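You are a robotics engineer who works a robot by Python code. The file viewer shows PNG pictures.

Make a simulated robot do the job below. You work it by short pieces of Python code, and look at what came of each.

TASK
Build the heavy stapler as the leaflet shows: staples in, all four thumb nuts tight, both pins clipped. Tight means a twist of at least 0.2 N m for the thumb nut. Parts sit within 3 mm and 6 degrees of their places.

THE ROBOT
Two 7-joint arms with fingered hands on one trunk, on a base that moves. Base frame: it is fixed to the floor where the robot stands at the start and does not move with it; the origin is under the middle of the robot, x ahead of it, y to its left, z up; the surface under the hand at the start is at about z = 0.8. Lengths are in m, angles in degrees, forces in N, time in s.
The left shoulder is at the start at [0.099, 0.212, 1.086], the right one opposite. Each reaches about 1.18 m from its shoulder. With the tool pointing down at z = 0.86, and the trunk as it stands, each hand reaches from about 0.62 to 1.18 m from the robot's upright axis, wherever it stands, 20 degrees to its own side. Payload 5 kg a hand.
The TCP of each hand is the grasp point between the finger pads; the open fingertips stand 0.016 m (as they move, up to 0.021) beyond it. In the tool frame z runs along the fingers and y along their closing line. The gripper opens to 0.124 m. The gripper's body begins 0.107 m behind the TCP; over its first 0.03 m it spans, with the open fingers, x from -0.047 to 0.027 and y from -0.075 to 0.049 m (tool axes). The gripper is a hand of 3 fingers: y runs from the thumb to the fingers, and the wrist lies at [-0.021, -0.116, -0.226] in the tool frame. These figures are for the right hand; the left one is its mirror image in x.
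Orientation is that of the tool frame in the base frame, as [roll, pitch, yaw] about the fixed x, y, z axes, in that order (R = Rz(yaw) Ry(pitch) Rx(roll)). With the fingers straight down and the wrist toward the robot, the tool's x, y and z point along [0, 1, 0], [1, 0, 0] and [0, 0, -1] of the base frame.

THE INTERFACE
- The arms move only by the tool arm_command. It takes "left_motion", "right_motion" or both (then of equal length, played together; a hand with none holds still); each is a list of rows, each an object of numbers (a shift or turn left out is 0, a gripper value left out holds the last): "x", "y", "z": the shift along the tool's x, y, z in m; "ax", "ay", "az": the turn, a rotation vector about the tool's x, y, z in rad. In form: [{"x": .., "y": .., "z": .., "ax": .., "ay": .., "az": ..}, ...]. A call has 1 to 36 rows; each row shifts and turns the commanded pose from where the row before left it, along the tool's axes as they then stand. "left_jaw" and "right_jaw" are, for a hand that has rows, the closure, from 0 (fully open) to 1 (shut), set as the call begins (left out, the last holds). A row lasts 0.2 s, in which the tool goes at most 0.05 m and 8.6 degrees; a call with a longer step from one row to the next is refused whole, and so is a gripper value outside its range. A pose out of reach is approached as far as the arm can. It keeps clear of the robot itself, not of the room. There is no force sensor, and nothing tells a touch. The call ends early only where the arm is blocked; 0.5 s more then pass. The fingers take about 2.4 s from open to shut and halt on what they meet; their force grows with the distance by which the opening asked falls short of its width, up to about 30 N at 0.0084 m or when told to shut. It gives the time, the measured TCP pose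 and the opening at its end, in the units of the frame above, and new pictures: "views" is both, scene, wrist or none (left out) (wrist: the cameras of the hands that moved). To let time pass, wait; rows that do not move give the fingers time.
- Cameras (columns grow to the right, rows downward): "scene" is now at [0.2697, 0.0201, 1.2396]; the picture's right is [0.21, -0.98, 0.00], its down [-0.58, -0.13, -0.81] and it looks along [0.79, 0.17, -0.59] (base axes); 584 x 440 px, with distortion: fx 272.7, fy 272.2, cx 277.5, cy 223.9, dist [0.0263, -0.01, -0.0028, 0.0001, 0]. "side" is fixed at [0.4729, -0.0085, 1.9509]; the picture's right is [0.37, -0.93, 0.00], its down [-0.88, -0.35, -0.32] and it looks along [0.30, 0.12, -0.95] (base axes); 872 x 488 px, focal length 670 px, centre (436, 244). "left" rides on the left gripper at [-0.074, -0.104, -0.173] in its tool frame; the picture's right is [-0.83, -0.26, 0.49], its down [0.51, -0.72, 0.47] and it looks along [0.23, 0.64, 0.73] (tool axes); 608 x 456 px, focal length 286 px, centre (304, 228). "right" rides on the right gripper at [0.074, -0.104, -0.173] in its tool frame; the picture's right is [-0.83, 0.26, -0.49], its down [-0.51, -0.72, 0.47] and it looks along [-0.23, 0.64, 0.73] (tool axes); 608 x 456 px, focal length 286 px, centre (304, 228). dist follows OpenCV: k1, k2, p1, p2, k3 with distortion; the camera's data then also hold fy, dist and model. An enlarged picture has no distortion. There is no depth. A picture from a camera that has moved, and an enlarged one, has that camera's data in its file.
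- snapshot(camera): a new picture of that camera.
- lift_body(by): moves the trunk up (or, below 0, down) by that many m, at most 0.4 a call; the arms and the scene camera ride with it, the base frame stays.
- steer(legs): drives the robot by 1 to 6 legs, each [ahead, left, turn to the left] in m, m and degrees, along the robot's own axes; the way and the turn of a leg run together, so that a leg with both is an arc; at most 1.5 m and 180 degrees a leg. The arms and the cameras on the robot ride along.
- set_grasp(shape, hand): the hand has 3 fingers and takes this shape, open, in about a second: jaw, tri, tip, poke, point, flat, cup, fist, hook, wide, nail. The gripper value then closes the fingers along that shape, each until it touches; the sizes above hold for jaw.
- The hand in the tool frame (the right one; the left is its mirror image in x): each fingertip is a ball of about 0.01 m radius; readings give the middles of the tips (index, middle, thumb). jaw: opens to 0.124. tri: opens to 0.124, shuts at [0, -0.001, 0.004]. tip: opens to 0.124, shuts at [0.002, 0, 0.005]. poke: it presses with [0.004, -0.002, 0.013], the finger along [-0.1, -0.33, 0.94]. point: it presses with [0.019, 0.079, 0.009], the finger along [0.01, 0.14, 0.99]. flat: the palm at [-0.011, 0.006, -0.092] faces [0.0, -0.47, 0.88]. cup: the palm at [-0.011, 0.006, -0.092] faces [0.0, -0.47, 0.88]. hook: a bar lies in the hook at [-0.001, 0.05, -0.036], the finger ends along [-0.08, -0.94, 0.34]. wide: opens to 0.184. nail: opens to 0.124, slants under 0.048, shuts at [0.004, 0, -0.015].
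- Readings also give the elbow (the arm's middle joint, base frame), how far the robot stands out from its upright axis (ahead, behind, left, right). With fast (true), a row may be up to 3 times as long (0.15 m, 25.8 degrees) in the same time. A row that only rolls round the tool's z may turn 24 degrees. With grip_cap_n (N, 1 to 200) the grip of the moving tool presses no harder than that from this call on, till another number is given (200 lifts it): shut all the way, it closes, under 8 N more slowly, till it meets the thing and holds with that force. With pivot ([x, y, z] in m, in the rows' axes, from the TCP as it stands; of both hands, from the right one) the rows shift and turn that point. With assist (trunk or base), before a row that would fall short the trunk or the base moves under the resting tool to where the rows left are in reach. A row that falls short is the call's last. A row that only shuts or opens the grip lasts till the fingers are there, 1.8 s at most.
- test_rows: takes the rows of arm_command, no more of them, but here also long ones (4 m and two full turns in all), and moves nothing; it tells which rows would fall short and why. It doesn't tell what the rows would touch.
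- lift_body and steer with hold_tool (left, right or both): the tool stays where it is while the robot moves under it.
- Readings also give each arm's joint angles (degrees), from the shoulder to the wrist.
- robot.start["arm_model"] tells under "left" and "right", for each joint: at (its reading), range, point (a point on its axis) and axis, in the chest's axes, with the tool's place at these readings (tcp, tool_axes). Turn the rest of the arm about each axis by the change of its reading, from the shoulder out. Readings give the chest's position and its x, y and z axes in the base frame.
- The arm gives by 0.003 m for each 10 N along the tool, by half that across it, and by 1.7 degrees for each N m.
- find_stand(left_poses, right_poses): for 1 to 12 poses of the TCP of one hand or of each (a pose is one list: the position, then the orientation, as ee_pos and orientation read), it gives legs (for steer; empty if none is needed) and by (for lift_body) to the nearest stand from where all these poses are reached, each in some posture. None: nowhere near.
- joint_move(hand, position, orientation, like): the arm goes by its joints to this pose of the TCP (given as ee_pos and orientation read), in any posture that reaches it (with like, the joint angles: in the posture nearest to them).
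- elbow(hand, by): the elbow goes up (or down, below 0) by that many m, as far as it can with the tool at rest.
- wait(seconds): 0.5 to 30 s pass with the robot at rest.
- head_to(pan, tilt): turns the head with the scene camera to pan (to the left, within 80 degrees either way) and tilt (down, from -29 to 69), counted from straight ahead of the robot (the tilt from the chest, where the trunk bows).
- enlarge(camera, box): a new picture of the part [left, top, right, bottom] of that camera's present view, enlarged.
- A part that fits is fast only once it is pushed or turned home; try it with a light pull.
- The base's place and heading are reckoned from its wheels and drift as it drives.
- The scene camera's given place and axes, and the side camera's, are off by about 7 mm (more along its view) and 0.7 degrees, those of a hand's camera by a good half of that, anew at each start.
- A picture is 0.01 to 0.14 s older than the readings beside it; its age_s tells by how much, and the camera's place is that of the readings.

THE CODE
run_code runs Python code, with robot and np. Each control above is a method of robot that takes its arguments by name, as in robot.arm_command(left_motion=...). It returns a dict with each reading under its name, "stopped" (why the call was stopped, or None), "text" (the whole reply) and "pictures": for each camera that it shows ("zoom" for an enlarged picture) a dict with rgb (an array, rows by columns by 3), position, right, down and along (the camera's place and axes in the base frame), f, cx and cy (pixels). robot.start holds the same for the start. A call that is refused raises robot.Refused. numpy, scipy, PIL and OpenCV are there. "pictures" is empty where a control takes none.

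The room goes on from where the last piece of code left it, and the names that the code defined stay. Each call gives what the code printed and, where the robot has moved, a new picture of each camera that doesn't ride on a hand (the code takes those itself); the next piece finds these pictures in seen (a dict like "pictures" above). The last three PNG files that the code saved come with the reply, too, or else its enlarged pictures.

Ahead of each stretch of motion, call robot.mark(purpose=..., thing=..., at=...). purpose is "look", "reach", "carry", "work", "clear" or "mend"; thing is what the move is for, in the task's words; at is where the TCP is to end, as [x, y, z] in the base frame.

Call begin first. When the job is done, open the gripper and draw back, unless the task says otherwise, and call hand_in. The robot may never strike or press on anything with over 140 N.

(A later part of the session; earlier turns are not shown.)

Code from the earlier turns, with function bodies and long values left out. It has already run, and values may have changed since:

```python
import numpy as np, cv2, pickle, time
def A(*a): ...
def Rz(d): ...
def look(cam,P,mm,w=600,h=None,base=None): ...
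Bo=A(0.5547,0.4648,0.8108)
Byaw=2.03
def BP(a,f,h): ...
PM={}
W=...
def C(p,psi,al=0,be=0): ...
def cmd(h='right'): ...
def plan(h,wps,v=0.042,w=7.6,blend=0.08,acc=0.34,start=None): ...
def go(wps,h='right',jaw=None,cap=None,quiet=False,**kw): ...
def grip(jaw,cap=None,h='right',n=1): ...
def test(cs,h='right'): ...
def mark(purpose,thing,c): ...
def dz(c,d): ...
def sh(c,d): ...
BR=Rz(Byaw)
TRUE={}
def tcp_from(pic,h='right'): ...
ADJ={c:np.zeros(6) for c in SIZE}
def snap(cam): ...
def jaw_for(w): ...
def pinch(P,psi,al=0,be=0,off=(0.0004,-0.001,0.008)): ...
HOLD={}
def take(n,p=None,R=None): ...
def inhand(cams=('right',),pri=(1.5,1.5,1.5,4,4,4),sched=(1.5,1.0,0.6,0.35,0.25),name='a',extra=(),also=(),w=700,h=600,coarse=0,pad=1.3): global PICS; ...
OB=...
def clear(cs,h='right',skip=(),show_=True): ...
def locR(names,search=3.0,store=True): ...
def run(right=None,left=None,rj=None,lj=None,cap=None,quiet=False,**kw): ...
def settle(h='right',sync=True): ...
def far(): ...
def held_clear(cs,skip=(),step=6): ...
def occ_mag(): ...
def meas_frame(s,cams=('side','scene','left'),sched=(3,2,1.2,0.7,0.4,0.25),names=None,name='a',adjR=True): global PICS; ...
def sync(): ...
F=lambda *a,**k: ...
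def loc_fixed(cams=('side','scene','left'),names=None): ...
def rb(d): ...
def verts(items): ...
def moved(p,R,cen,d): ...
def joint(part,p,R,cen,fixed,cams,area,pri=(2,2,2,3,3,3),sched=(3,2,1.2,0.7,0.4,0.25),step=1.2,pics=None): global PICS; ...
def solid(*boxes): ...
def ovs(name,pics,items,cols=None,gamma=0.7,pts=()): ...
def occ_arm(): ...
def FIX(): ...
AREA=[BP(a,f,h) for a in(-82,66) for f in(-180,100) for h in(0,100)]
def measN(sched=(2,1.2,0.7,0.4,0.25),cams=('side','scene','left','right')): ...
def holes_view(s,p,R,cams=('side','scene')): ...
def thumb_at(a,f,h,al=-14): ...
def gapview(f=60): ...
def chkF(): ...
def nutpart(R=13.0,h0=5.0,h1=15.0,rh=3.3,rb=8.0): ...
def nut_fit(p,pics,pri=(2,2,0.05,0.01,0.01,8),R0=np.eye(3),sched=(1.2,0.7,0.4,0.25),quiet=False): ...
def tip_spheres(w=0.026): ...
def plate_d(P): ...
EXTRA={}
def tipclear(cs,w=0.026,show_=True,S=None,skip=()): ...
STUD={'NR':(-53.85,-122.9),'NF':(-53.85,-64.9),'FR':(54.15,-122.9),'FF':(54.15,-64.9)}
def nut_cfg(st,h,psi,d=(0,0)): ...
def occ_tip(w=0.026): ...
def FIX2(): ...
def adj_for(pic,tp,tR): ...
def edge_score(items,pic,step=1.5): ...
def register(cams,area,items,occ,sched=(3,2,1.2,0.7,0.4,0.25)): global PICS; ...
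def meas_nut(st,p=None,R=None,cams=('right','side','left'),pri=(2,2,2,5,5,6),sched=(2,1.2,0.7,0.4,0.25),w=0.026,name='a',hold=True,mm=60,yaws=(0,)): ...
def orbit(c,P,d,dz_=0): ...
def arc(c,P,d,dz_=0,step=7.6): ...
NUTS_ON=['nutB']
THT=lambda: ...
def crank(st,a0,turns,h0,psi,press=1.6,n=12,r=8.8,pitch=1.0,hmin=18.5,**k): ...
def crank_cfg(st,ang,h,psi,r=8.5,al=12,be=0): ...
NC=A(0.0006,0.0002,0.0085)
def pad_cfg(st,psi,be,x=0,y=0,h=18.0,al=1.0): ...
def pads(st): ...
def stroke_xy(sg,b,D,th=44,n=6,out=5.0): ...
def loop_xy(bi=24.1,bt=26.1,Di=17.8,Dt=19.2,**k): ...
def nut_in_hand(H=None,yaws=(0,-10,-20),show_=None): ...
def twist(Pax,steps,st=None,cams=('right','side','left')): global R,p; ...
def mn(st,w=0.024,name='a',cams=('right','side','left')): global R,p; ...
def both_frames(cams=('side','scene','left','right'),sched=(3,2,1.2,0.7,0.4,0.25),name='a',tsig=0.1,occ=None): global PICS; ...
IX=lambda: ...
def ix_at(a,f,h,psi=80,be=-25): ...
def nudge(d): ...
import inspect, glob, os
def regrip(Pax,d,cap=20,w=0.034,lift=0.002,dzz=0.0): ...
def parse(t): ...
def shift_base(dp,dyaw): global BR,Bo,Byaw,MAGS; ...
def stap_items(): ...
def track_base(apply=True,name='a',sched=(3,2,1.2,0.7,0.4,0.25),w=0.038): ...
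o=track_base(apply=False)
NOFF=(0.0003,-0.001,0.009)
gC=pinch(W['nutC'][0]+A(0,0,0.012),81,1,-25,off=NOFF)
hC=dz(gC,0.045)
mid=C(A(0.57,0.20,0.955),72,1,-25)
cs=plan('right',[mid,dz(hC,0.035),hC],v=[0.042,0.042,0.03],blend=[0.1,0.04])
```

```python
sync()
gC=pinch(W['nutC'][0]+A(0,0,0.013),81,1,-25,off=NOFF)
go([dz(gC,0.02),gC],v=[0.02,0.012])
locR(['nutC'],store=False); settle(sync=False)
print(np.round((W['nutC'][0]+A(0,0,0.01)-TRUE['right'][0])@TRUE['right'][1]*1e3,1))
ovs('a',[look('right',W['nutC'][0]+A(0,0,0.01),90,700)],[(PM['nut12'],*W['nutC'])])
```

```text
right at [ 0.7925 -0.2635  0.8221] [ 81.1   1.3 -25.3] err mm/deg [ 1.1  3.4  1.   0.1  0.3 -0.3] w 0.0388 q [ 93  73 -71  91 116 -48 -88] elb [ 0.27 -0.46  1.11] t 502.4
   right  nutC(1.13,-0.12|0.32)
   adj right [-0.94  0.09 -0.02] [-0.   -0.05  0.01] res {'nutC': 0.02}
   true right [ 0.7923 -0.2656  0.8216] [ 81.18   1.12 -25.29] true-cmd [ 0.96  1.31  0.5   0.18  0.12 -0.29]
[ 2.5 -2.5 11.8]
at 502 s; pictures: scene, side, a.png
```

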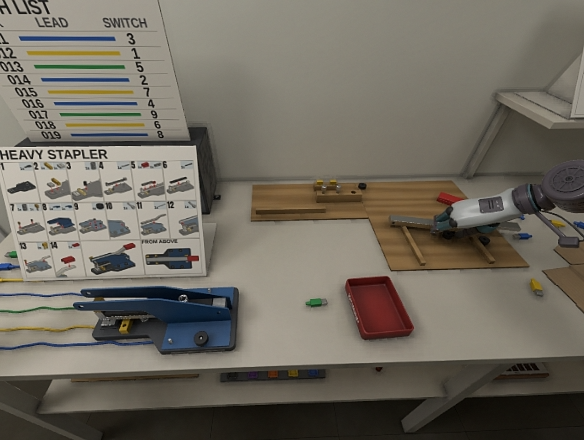

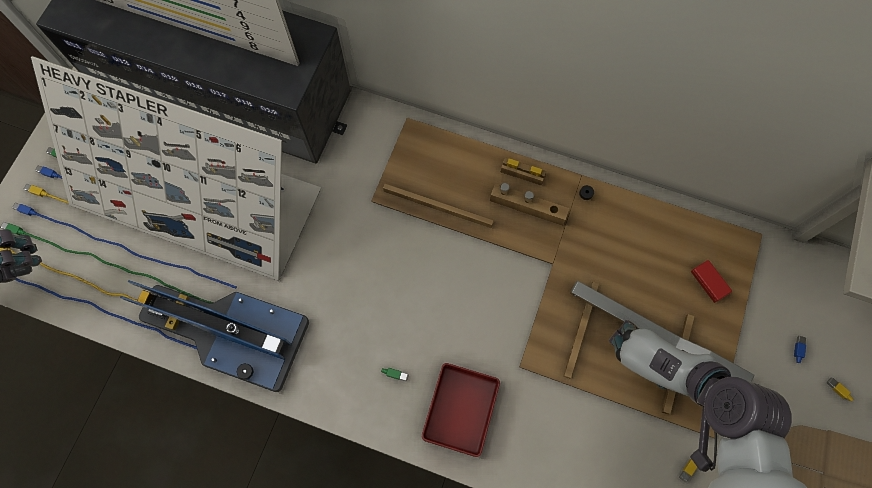

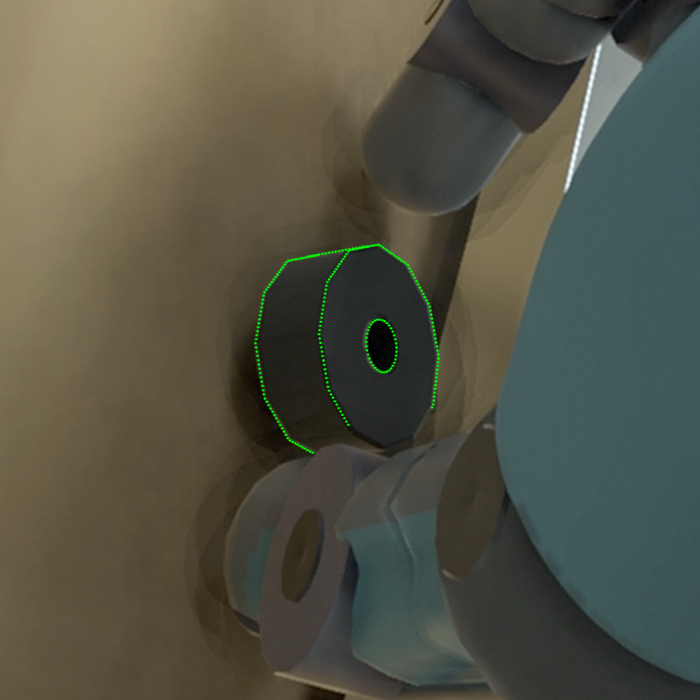

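```python
grip(1.0,cap=8,n=3)
CUR='nutC'; ADJ['right']=ADJ['right']*1; TRUE['right']=tcp_from(snap('right')); take('nutC')
tgt=nut_cfg('NF',24,112); mark('carry','thumb nut',tgt)
c=cmd(); go([dz(c,0.02),dz(c,0.06)],v=[0.015,0.035])
ADJ['right']=np.zeros(6); TRUE['right']=tcp_from(snap('right'))
inhand(pri=(2,2,2,5,5,6),sched=(2,1.2,0.7,0.4,0.25))
print(np.round(nut_cfg('NF',24,112),4))
```

```text
right at [ 0.7924 -0.2636  0.8223] [ 81.1   1.3 -25.3] err mm/deg [ 1.   3.3  1.2  0.1  0.3 -0.3] w 0.0185 q [ 93  73 -71  91 116 -48 -88] elb [ 0.27 -0.46  1.11] t 504.1
   tips [[1.5, 19.0, 5.5], [-12.8, -4.1, -64.6], [0.4, -20.5, 4.0]]
right at [ 0.7939 -0.2634  0.8827] [ 81.1   1.3 -25.3] err mm/deg [ 2.6  3.5  1.6  0.1  0.3 -0.3] w 0.0185 q [ 97  74 -70  92 115 -52 -84] elb [ 0.27 -0.47  1.13] t 505.5
  fit d(mm,deg) [ 0.22  3.27  1.69 -2.67  1.12 -0.49] n 122 inl 0.89 sd [0.98 0.63 0.83 0.92 0.68 2.39]
   in tool [ 7.4  -0.52 19.86] in base [ 211.58 -738.31   50.71   -2.47    1.51   14.82]
[  0.5016   0.3951   0.8559 112.       3.9308 -26.0423]
at 506 s; pictures: scene, side, a.png
```

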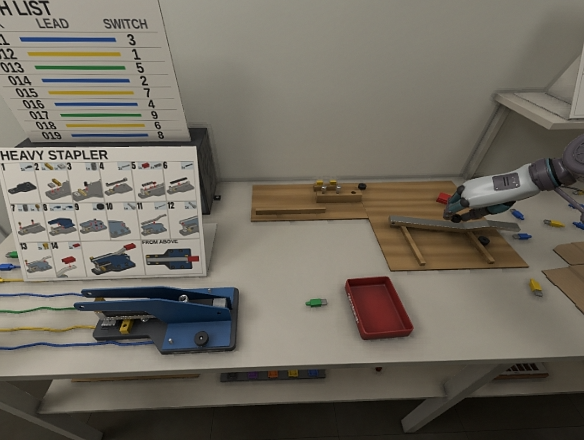

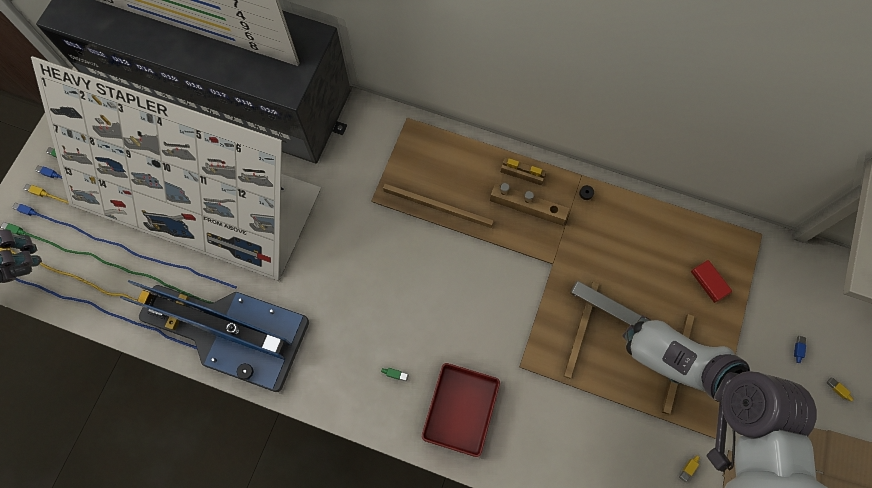

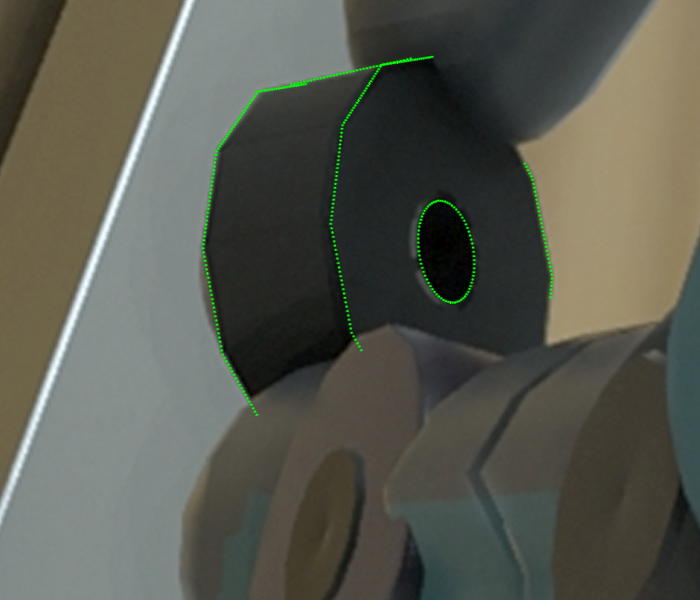

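```python
print(NC)
L=loop_xy(bi=24,bt=25,Di=17,Dt=18.2,th=52,n=6,out=5.8); print(np.round(L,1).tolist())
EXTRA.clear(); EXTRA['nutB']=(W['nutB'][0]+A(0,0,0.007),BR,A(0.013,0.013,0.007))
for psi in (80,92,100):
    cs=[pad_cfg('NF',psi,-25,x,y,h=18) for x,y in L]; tipclear(cs,0.029)
for psi in (114,92,70,52,45): tipclear([pad_cfg('NF',psi,-25,0,0,h=17.5)],0.036)
far()
tgt=nut_cfg('NF',24,112)
cs=plan('right',[C(A(0.72,-0.15,0.93),85,2,-25),C(A(0.50,0.30,0.925),108,3,-26),dz(tgt,0.03),tgt],v=[0.042,0.042,0.035,0.02],blend=[0.08,0.08,0.03])
print(len(cs)); clear(cs); tipclear(cs); held_clear(cs); test(right=cs) if False else None
```

```text
[0.0006 0.0002 0.0085]
[[18.0, -10.0], [12.8, -12.8], [8.2, -9.1], [2.5, -7.2], [-3.4, -7.3], [-9.0, -9.6], [-13.4, -13.5], [-18.9, -11.3], [-18.9, 0.0], [-18.9, 10.2], [-13.7, 13.1], [-8.8, 9.1], [-2.7, 7.0], [3.7, 7.2], [9.6, 9.5], [14.3, 13.8], [19.9, 11.6], [19.9, 0.0]]
   tipclear {'plates': (1.9, 'mi pip', 9), 'leaflet': (133.2, 'ix tip', 9), 'flange': (4.1, 'th tip', 14), 'nutB': (-5.0, 'th tip', 6)}
   tipclear {'plates': (8.4, 'th tip', 9), 'leaflet': (138.7, 'th tip', 7), 'flange': (4.1, 'th tip', 15), 'nutB': (-3.0, 'th tip', 6)}
   tipclear {'plates': (3.8, 'th tip', 7), 'leaflet': (134.1, 'th tip', 7), 'flange': (4.1, 'th tip', 15), 'nutB': (-3.6, 'th tip', 1)}
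   tipclear {'plates': (17.0, 'th tip', 0), 'leaflet': (147.0, 'th tip', 0), 'flange': (3.5, 'th tip', 0), 'nutB': (6.3, 'th ip', 0)}
   tipclear {'plates': (27.4, 'th tip', 0), 'leaflet': (157.2, 'th tip', 0), 'flange': (3.5, 'th tip', 0), 'nutB': (6.5, 'th ip', 0)}
   tipclear {'plates': (16.1, 'mi pip', 0), 'leaflet': (148.1, 'ix tip', 0), 'flange': (3.5, 'th tip', 0), 'nutB': (9.0, 'th tip', 0)}
   tipclear {'plates': (5.2, 'mi pip', 0), 'leaflet': (138.7, 'ix dip', 0), 'flange': (3.8, 'ix tip', 0), 'nutB': (13.8, 'th tip', 0)}
   tipclear {'plates': (1.4, 'mi pip', 0), 'leaflet': (134.6, 'ix dip', 0), 'flange': (3.8, 'ix tip', 0), 'nutB': (16.6, 'th tip', 0)}
23
   clear {'table': (0.079, 'hand7', 22), 'magazine': (0.029, 'tip', 22), 'frameFseat': (0.046, 'tip', 16), 'lever': (0.017, 'tip', 0), 'riserF': (0.067, 'tip', 3), 'riserR': (0.067, 'tip', 0), 'frameNseat': (0.02, 'tip', 16)} q [ 97  26 -84 130  54 -54 -15] ikerr 0.0
   tipclear {'plates': (18.5, 'th tip', 22), 'leaflet': (153.1, 'th tip', 22), 'flange': (22.2, 'th tip', 22), 'nutB': (20.0, 'th tip', 22)}
   held clear {'table': (0.045, 22), 'tray': (0.088, 9), 'magazine': (0.03, 20), 'frameFseat': (0.046, 16), 'lever': (0.016, 0), 'riserF': (0.067, 2), 'riserR': (0.065, 0), 'frameNseat': (0.019, 16)}
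at 506 s; pictures: none, as the robot has not moved
```

```python
run(right=cs)
p,R=meas_nut('NF')
```

```text
right at [0.5029 0.3978 0.8507] [112.1   3.7 -25.9] err mm/deg [ 1.3  2.7 -5.2  0.1 -0.3  0.1] w 0.0185 q [ 97  26 -84 129  55 -54 -16] elb [ 0.52 -0.19  1.  ] t 510.5
   reg  right 485/920 side 644/1468 left 489/1443
   nut-stud [ 1.58  2.9  18.41] tilt [ 0.1 -0.2] yaw 15.8 centre in tool [ 2.4  1.  12.3] score 326
   true right [0.5024 0.3968 0.8512] [112.1    3.84 -25.79] true-cmd [ 0.76  1.65 -4.64  0.1  -0.09  0.26]
at 510 s; pictures: scene, side, a.png
```

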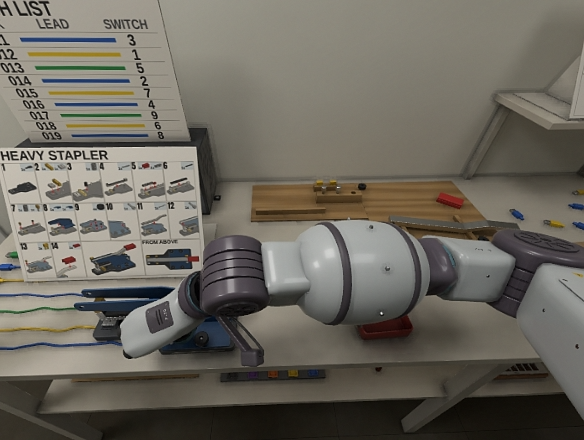

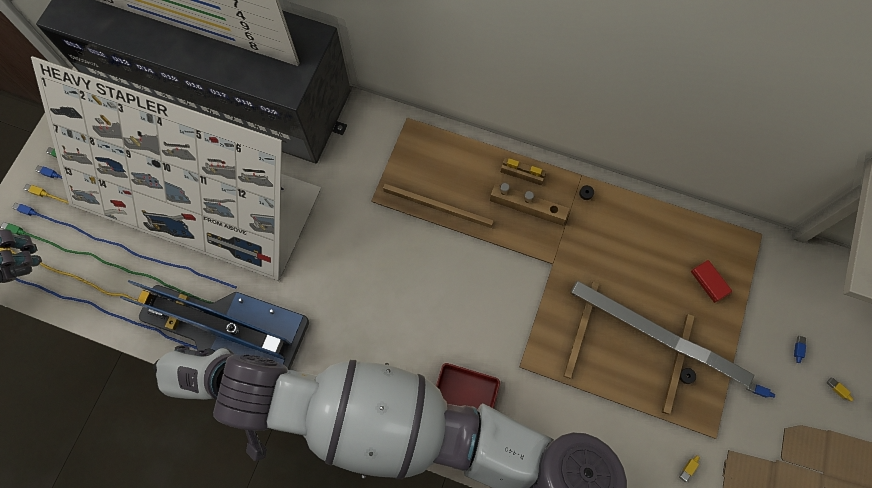

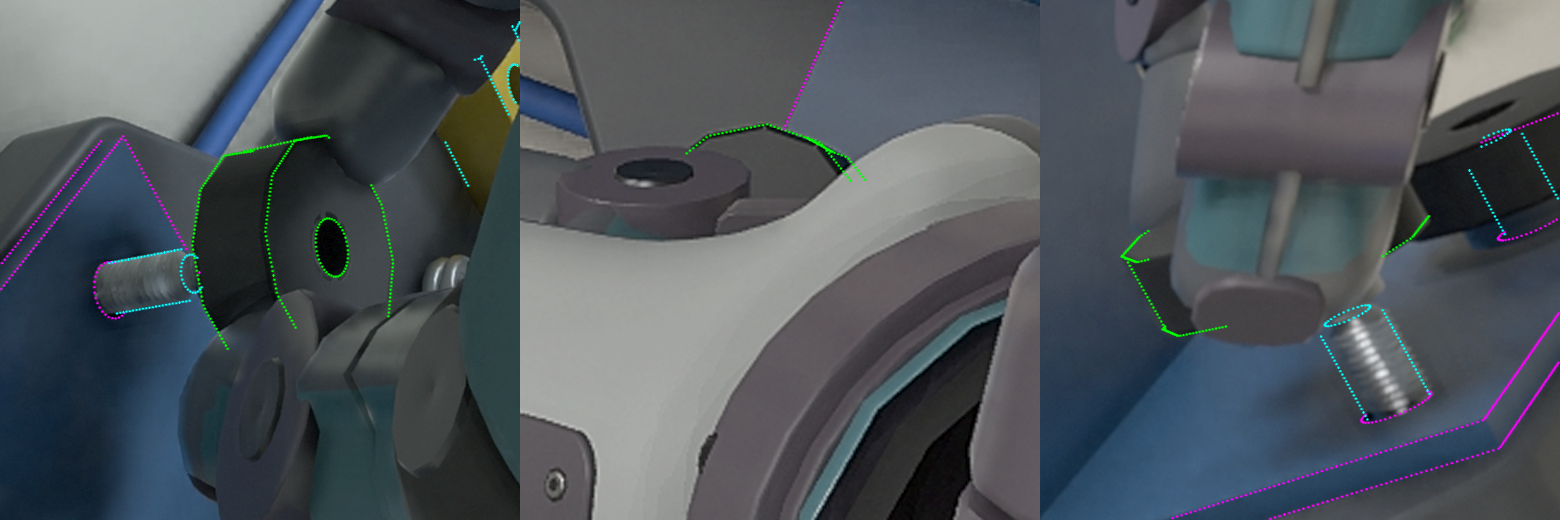

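```python
sync(); t=nut_cfg('NF',17.5,112); run(right=[(cmd()+t)/2,t,t])
p,R=meas_nut('NF')
```

```text
right at [0.5022 0.3944 0.8512] [112.1   3.1 -26.2] err mm/deg [ 1.3  0.5  0.8  0.1 -0.5 -0.4] w 0.0185 q [ 97  26 -85 129  54 -55 -16] elb [ 0.52 -0.19  1.  ] t 511.2
   reg  right 486/917 side 651/1476 left 462/1424
   nut-stud [-0.35 -0.08 17.32] tilt [ 0.5 -0.3] yaw 17.1 centre in tool [ 2.3  1.1 12.5] score 315
   true right [0.5004 0.3936 0.8503] [112.15   3.27 -26.18] true-cmd [-0.43 -0.27 -0.08  0.15 -0.32 -0.34]
at 511 s; pictures: scene, side, a.png
```

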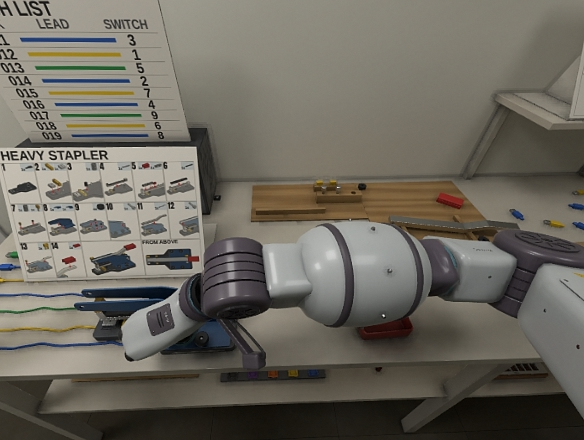

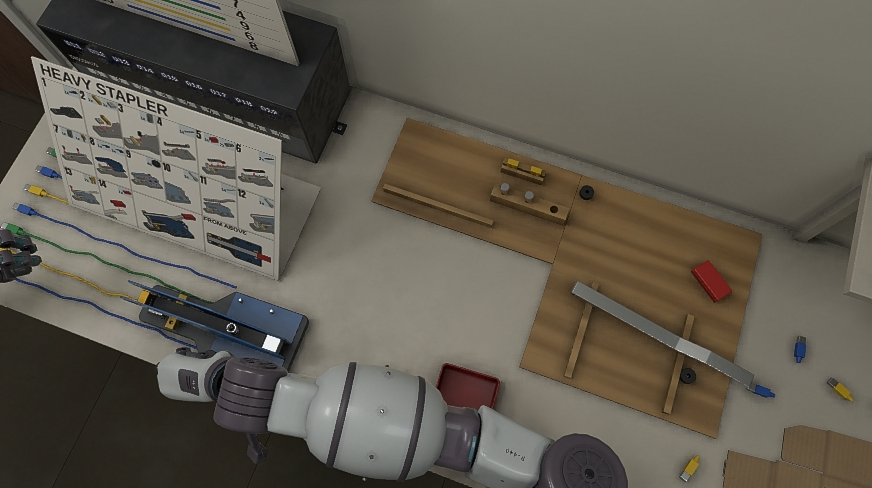

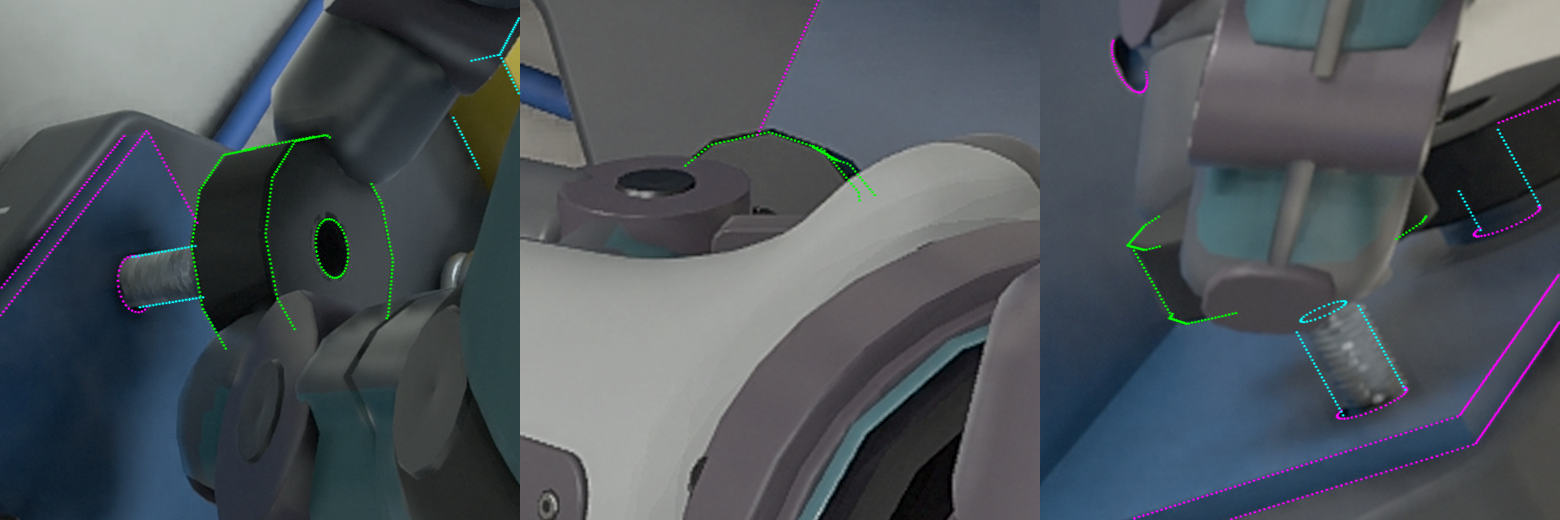

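```python
c=cmd(); t=dz(c,-0.0105); t[0]+=0.0002
run(right=[c+(t-c)*s for s in (0.2,0.45,0.7,0.9,1,1)])
p,R=meas_nut('NF')
```

```text
right at [0.5027 0.3937 0.8393] [112.2   3.  -26.2] err mm/deg [ 1.6 -0.2 -0.6  0.2 -0.6 -0.4] w 0.0185 q [ 96  26 -85 129  53 -54 -16] elb [ 0.52 -0.19  0.99] t 512.5
   reg  right 467/894 side 669/1485 left 443/1348
   nut-stud [-0.16 -0.51  7.74] tilt [-0.5  0.5] yaw 16.0 centre in tool [ 2.1  1.  12.4] score 340
   true right [0.5003 0.3934 0.8405] [112.19   3.34 -26.23] true-cmd [-0.8  -0.47  0.68  0.19 -0.25 -0.38]
at 513 s; pictures: scene, side, a.png
```

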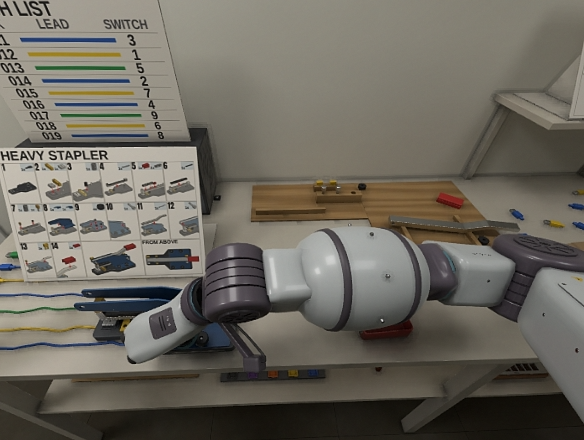

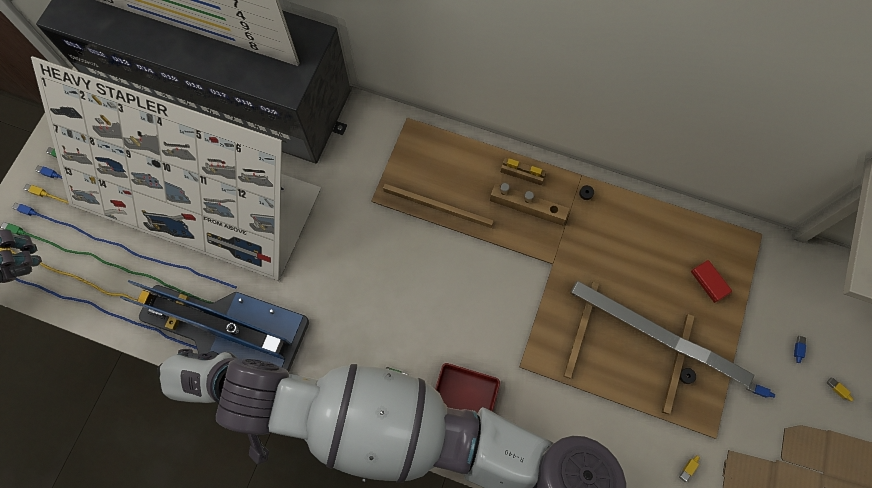

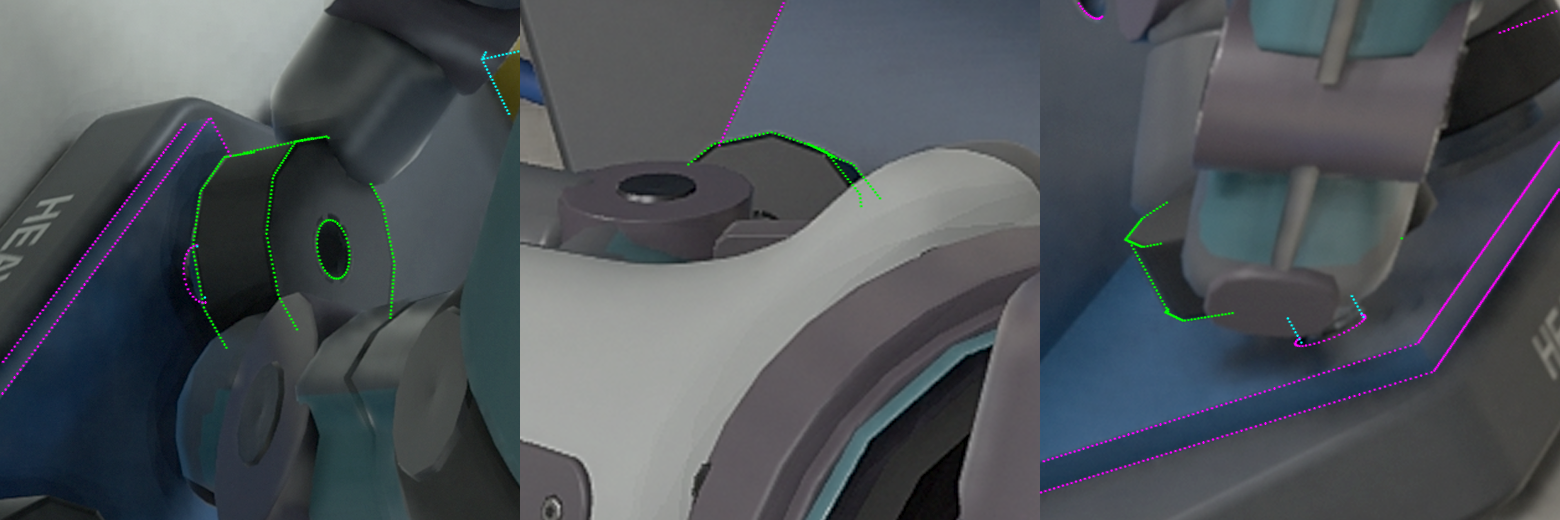

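```python
STUD['NF']=(-54.1,-65.3)
Pax=p+(cmd()[:3]-TRUE['right'][0])
mark('work','thumb nut',orbit(cmd(),Pax,-56))
cs=arc(cmd(),Pax,-56,-0.0003); tipclear(cs,0.024); run(right=cs)
p,R=meas_nut('NF',p=p,R=R@Rz(-56),hold=False,w=0.024); pads('NF')
```

```text
tipclear {'plates': (9.8, 'mi pip', 8), 'leaflet': (146.4, 'ix dip', 8), 'flange': (6.0, 'th tip', 7), 'nutB': (9.4, 'th ip', 0)}
right at [0.5018 0.3956 0.8395] [ 55.8   3.5 -26.3] err mm/deg [ 1.9 -1.8 -0.1 -0.2 -0.1 -0.4] w 0.0185 q [  83    9  -83  131   11 -103   33] elb [ 0.49 -0.06  0.89] t 514.8
   reg  right 438/1025 side 939/1906 left 377/1336
   nut-stud [0.   0.29 7.61] tilt [ 0.  -0.4] yaw 23.2 centre in tool [ 1.4  0.6 12.3] score 535
   true right [0.4988 0.3978 0.84  ] [ 55.71   3.59 -26.1 ] true-cmd [-1.19  0.38  0.52 -0.29  0.   -0.25]
   pads mid [-1.15  0.31 21.38] w 0.0185 [[1.8, 19.3, 5.3], [-0.7, -20.5, 3.0]] side adj [ 0.01  0.02 -0.04 -0.   -0.    0.  ]
at 515 s; pictures: scene, side, a.png
```

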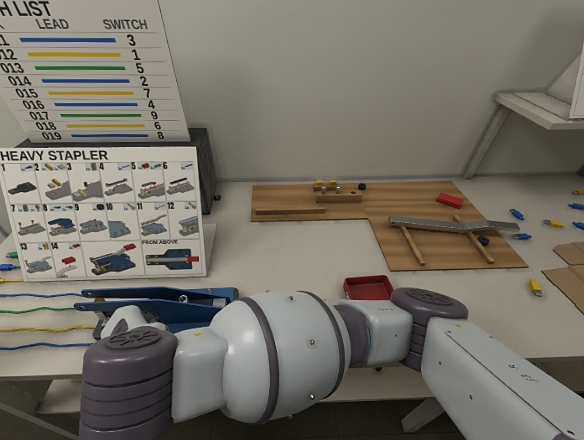

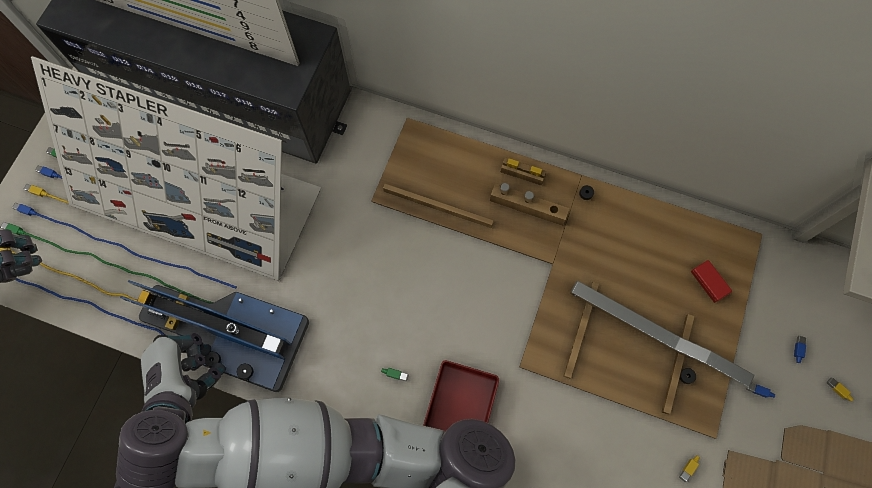

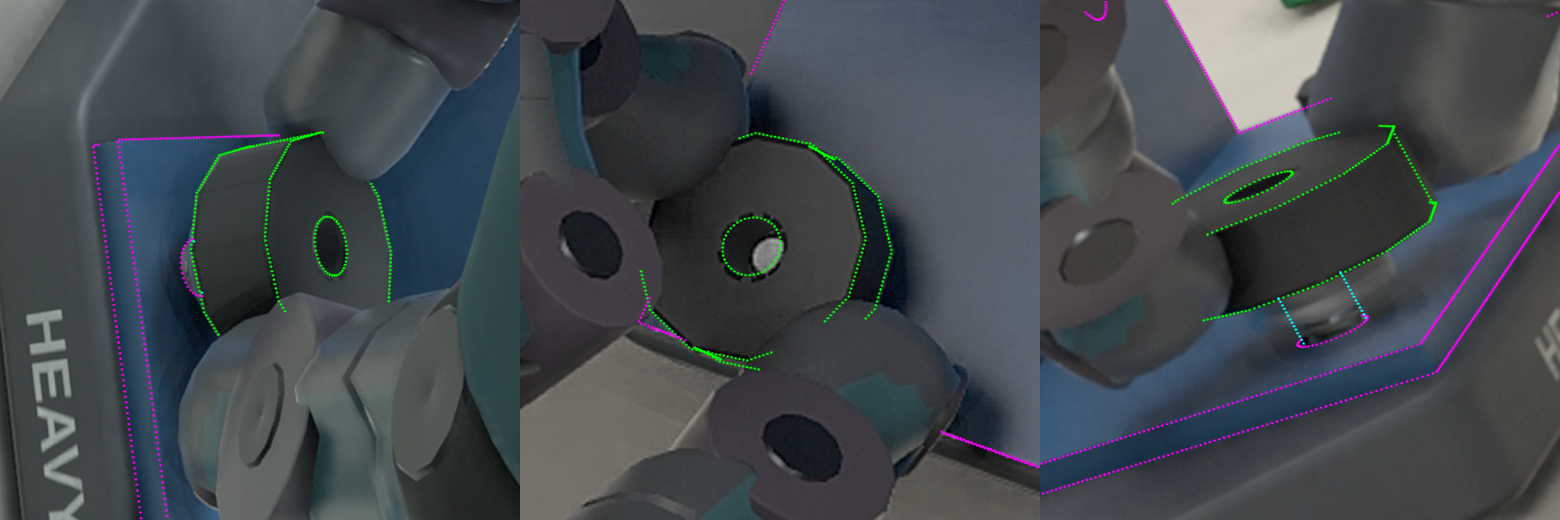

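```python
STUD['NF']=(-54.1,-65.1); NUTS_ON.append('nutC'); HOLD.clear() if False else None
L=loop_xy(bi=24,bt=25,Di=17,Dt=18.2,th=50,n=6,out=5.8)
c=cmd(); c1=pad_cfg('NF',92,-25,0,0,h=19.5)
back=plan('right',[c1],v=0.02)
cs=[c]*2+back+[pad_cfg('NF',92,-25,x,y,h=19.5) for x,y in [(10,0),(19,0)]]+[pad_cfg('NF',92,-25,x,y,h=19.3-0.02*k) for k,(x,y) in enumerate(L*3)]
run(right=cs,rj=jaw_for(0.029),cap=6)
mn('NF',w=0.029)
```

```text
right at [0.4815 0.3956 0.8353] [ 92.1   0.9 -25.4] err mm/deg [ 1.   0.1 -1.7  0.1 -0.1 -0.4] w 0.0290 q [ 90  20 -83 134  33 -74   8] elb [ 0.51 -0.14  0.94] t 530.0
   reg  right 400/723 side 964/1933 left 361/1234
   nut-stud [-0.13 -0.25  6.53] tilt [ 0.1 -0. ] yaw 9.4 centre in tool [-16.5  -1.3  19.2] score 532
   true right [0.4798 0.3966 0.8376] [ 91.87   0.89 -25.24] true-cmd [-0.75  1.2   0.65 -0.13 -0.11 -0.24]
   pads mid [-20.08   1.32  18.91] w 0.029 [[2.2, 24.9, 4.8], [0.7, -24.6, 2.2]] side adj [ 0.01  0.02 -0.04 -0.   -0.    0.  ]
at 530 s; pictures: scene, side, a.png
```

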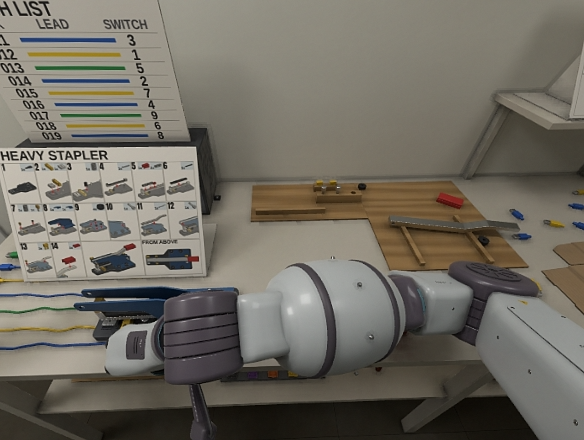

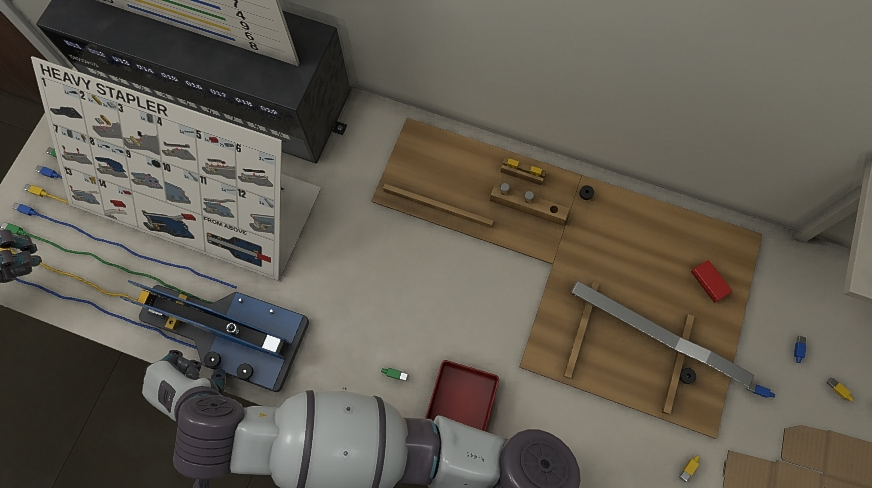

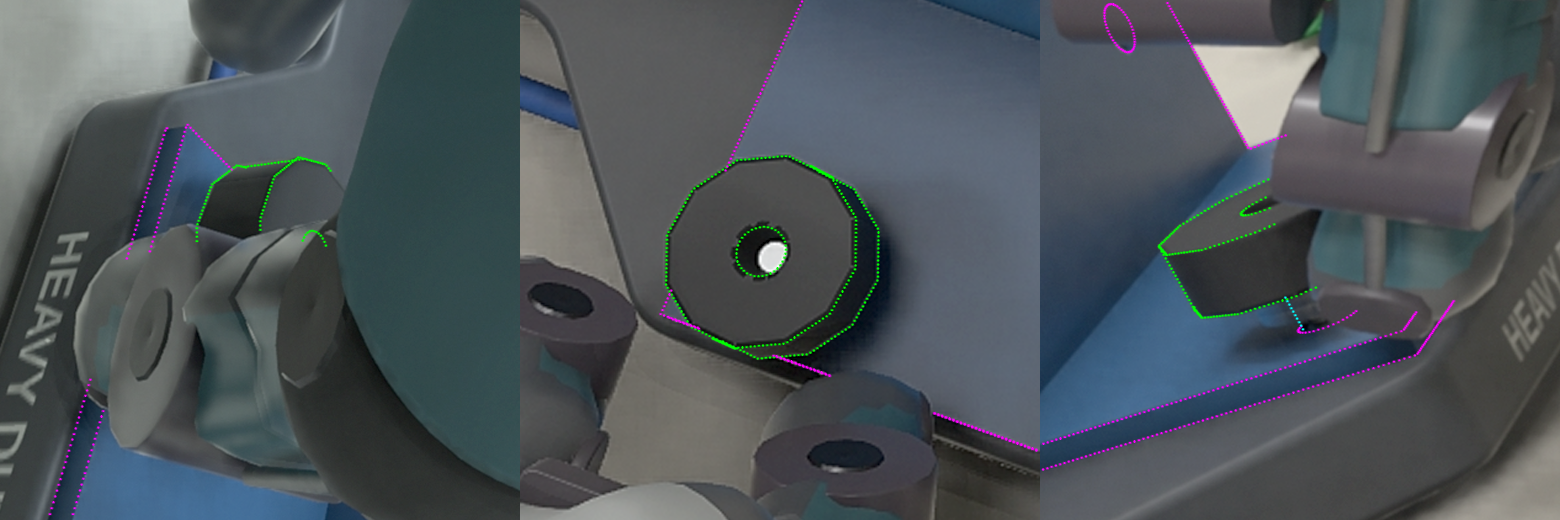

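```python
cs=[pad_cfg('NF',92,-25,x,y-0.6,h=max(17.4,18.2-0.02*k)) for k,(x,y) in enumerate(L*7)]
run(right=cs)
mn('NF',w=0.029) if False else None
p=p-A(0,0,0.0024); mn('NF',w=0.029)
```

```text
right at [0.4821 0.3971 0.837 ] [ 92.    0.7 -25.4] err mm/deg [ 1.6  2.2  0.8  0.  -0.3 -0.4] w 0.0304 q [ 90  20 -84 133  33 -74   8] elb [ 0.51 -0.14  0.94] t 557.5
   reg  right 392/712 side 972/1933 left 366/1232
   nut-stud [-0.08 -0.18  4.58] tilt [ 0.  -0.1] yaw 14.2 centre in tool [-16.6  -2.5  21.2] score 544
   true right [0.4788 0.3978 0.8375] [ 91.97   0.91 -25.29] true-cmd [-1.76  3.02  1.35 -0.03 -0.09 -0.29]
   pads mid [-21.02   2.58  18.76] w 0.0304 [[1.6, 23.9, 5.0], [1.0, -24.4, 3.2]] side adj [ 0.02  0.01 -0.04 -0.   -0.    0.  ]
at 557 s; pictures: scene, side, a.png
```

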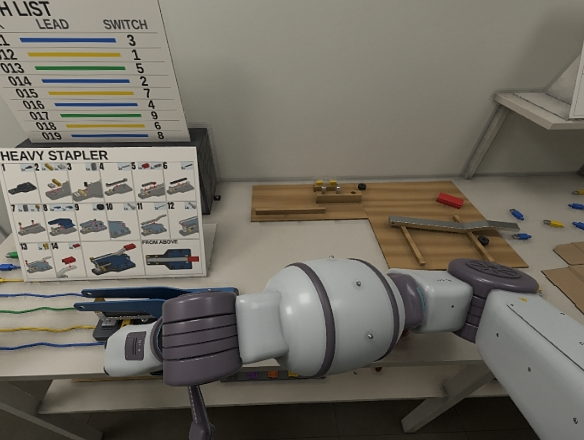

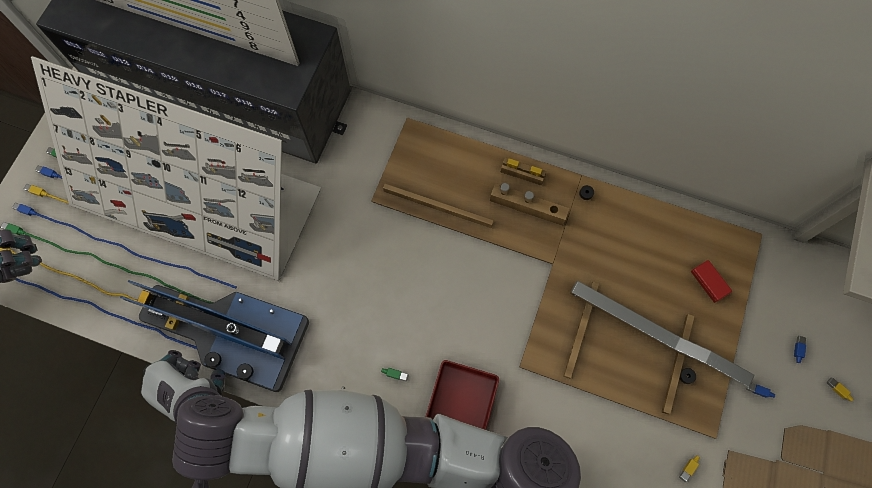

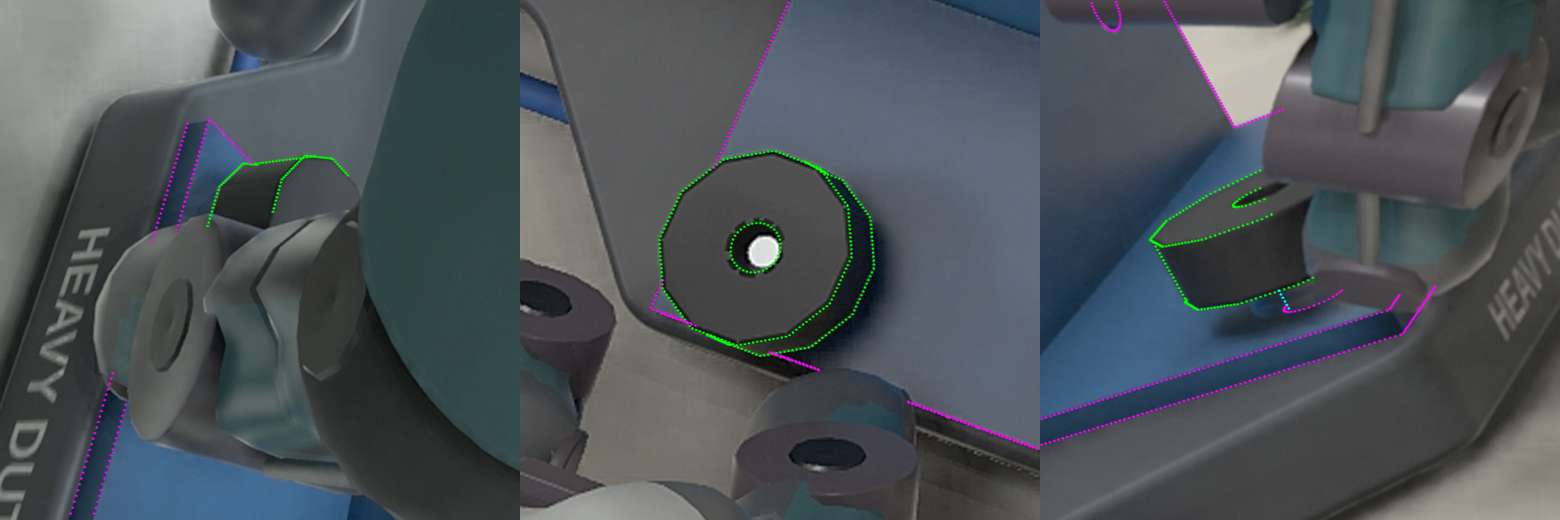

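```python
cs=[pad_cfg('NF',92,-25,x-0.8,y-2.0,h=16.8) for k,(x,y) in enumerate(L*3)]
run(right=cs)
p=p-A(0,0,0.0008); mn('NF',w=0.029)
```

```text
right at [0.482  0.3969 0.8368] [ 92.    0.7 -25.4] err mm/deg [ 0.6  3.4  1.2  0.  -0.3 -0.4] w 0.0295 q [ 90  20 -84 134  33 -74   8] elb [ 0.51 -0.14  0.95] t 569.2
   reg  right 383/704 side 968/1930 left 364/1233
   nut-stud [-0.06 -0.26  3.84] tilt [ 0.  -0.1] yaw 16.1 centre in tool [-15.4  -1.9  21.4] score 518
   true right [0.4798 0.3973 0.8375] [ 91.82   0.84 -25.25] true-cmd [-1.56  3.85  1.91 -0.18 -0.16 -0.25]
   pads mid [-20.     1.98  18.72] w 0.0295 [[2.0, 24.7, 5.0], [0.8, -24.0, 3.1]] side adj [ 0.03  0.   -0.05 -0.    0.    0.  ]
at 569 s; pictures: scene, side, a.png
```

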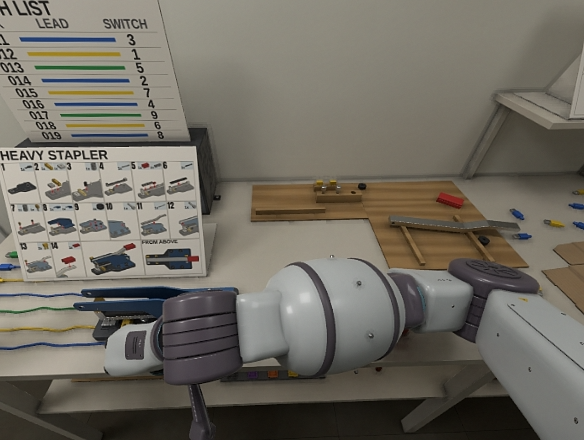

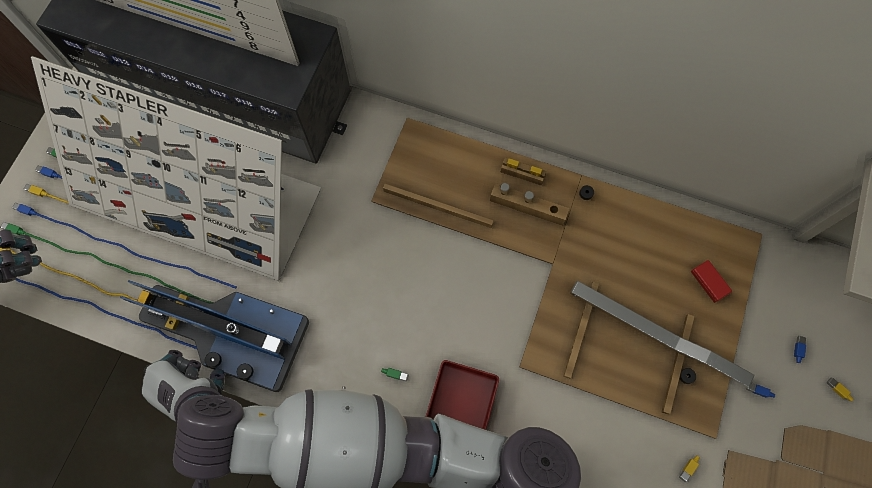

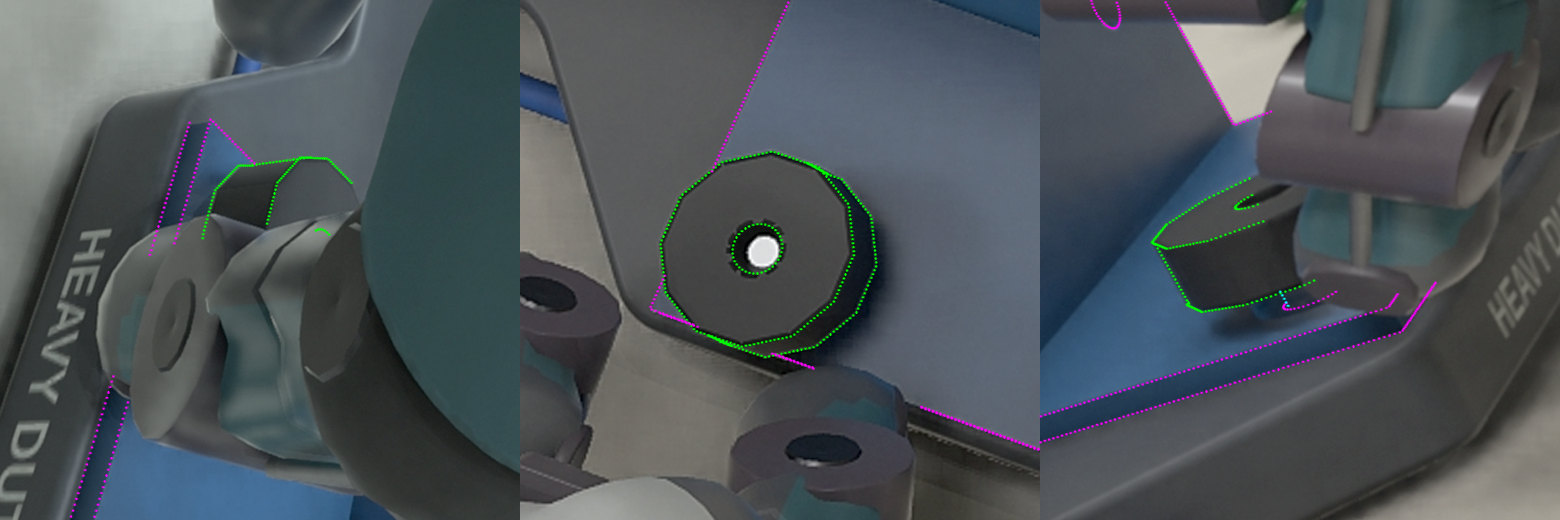

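```python
def trim_pads(st,h=17.5,gain=1.0):
    tp,tR=TRUE['right']; e=BP(*STUD[st],h)-(tp+tR@NC); c=cmd(); c[:3]+=e*gain; return c
sync(); c1=pad_cfg('NF',112,-25,0,0.5,h=17.8)
run(right=plan('right',[c1],v=0.012),rj=jaw_for(0.034),cap=6)
mn('NF',w=0.034)
```

```text
right at [0.5039 0.3954 0.836 ] [112.1   0.8 -24.7] err mm/deg [ 3.9 -0.1 -0.6  0.1 -0.2  0.3] w 0.0348 q [ 96  24 -85 128  54 -57 -16] elb [ 0.52 -0.18  1.  ] t 570.8
   reg  right 463/885 side 693/1546 left 414/1289
   nut-stud [ 0.01 -0.14  3.8 ] tilt [0.  0.1] yaw 13.6 centre in tool [ 2.3  0.4 11.5] score 324
   true right [0.5007 0.3948 0.836 ] [112.01   1.06 -24.88] true-cmd [ 0.62 -0.77 -0.56  0.01  0.06  0.12]
   pads mid [ 0.4  -0.32 17.24] w 0.0348 [[-0.1, 27.0, 5.3], [-0.5, -27.7, 3.1]] side adj [ 0.01 -0.   -0.01 -0.   -0.    0.  ]
at 571 s; pictures: scene, side, a.png
```

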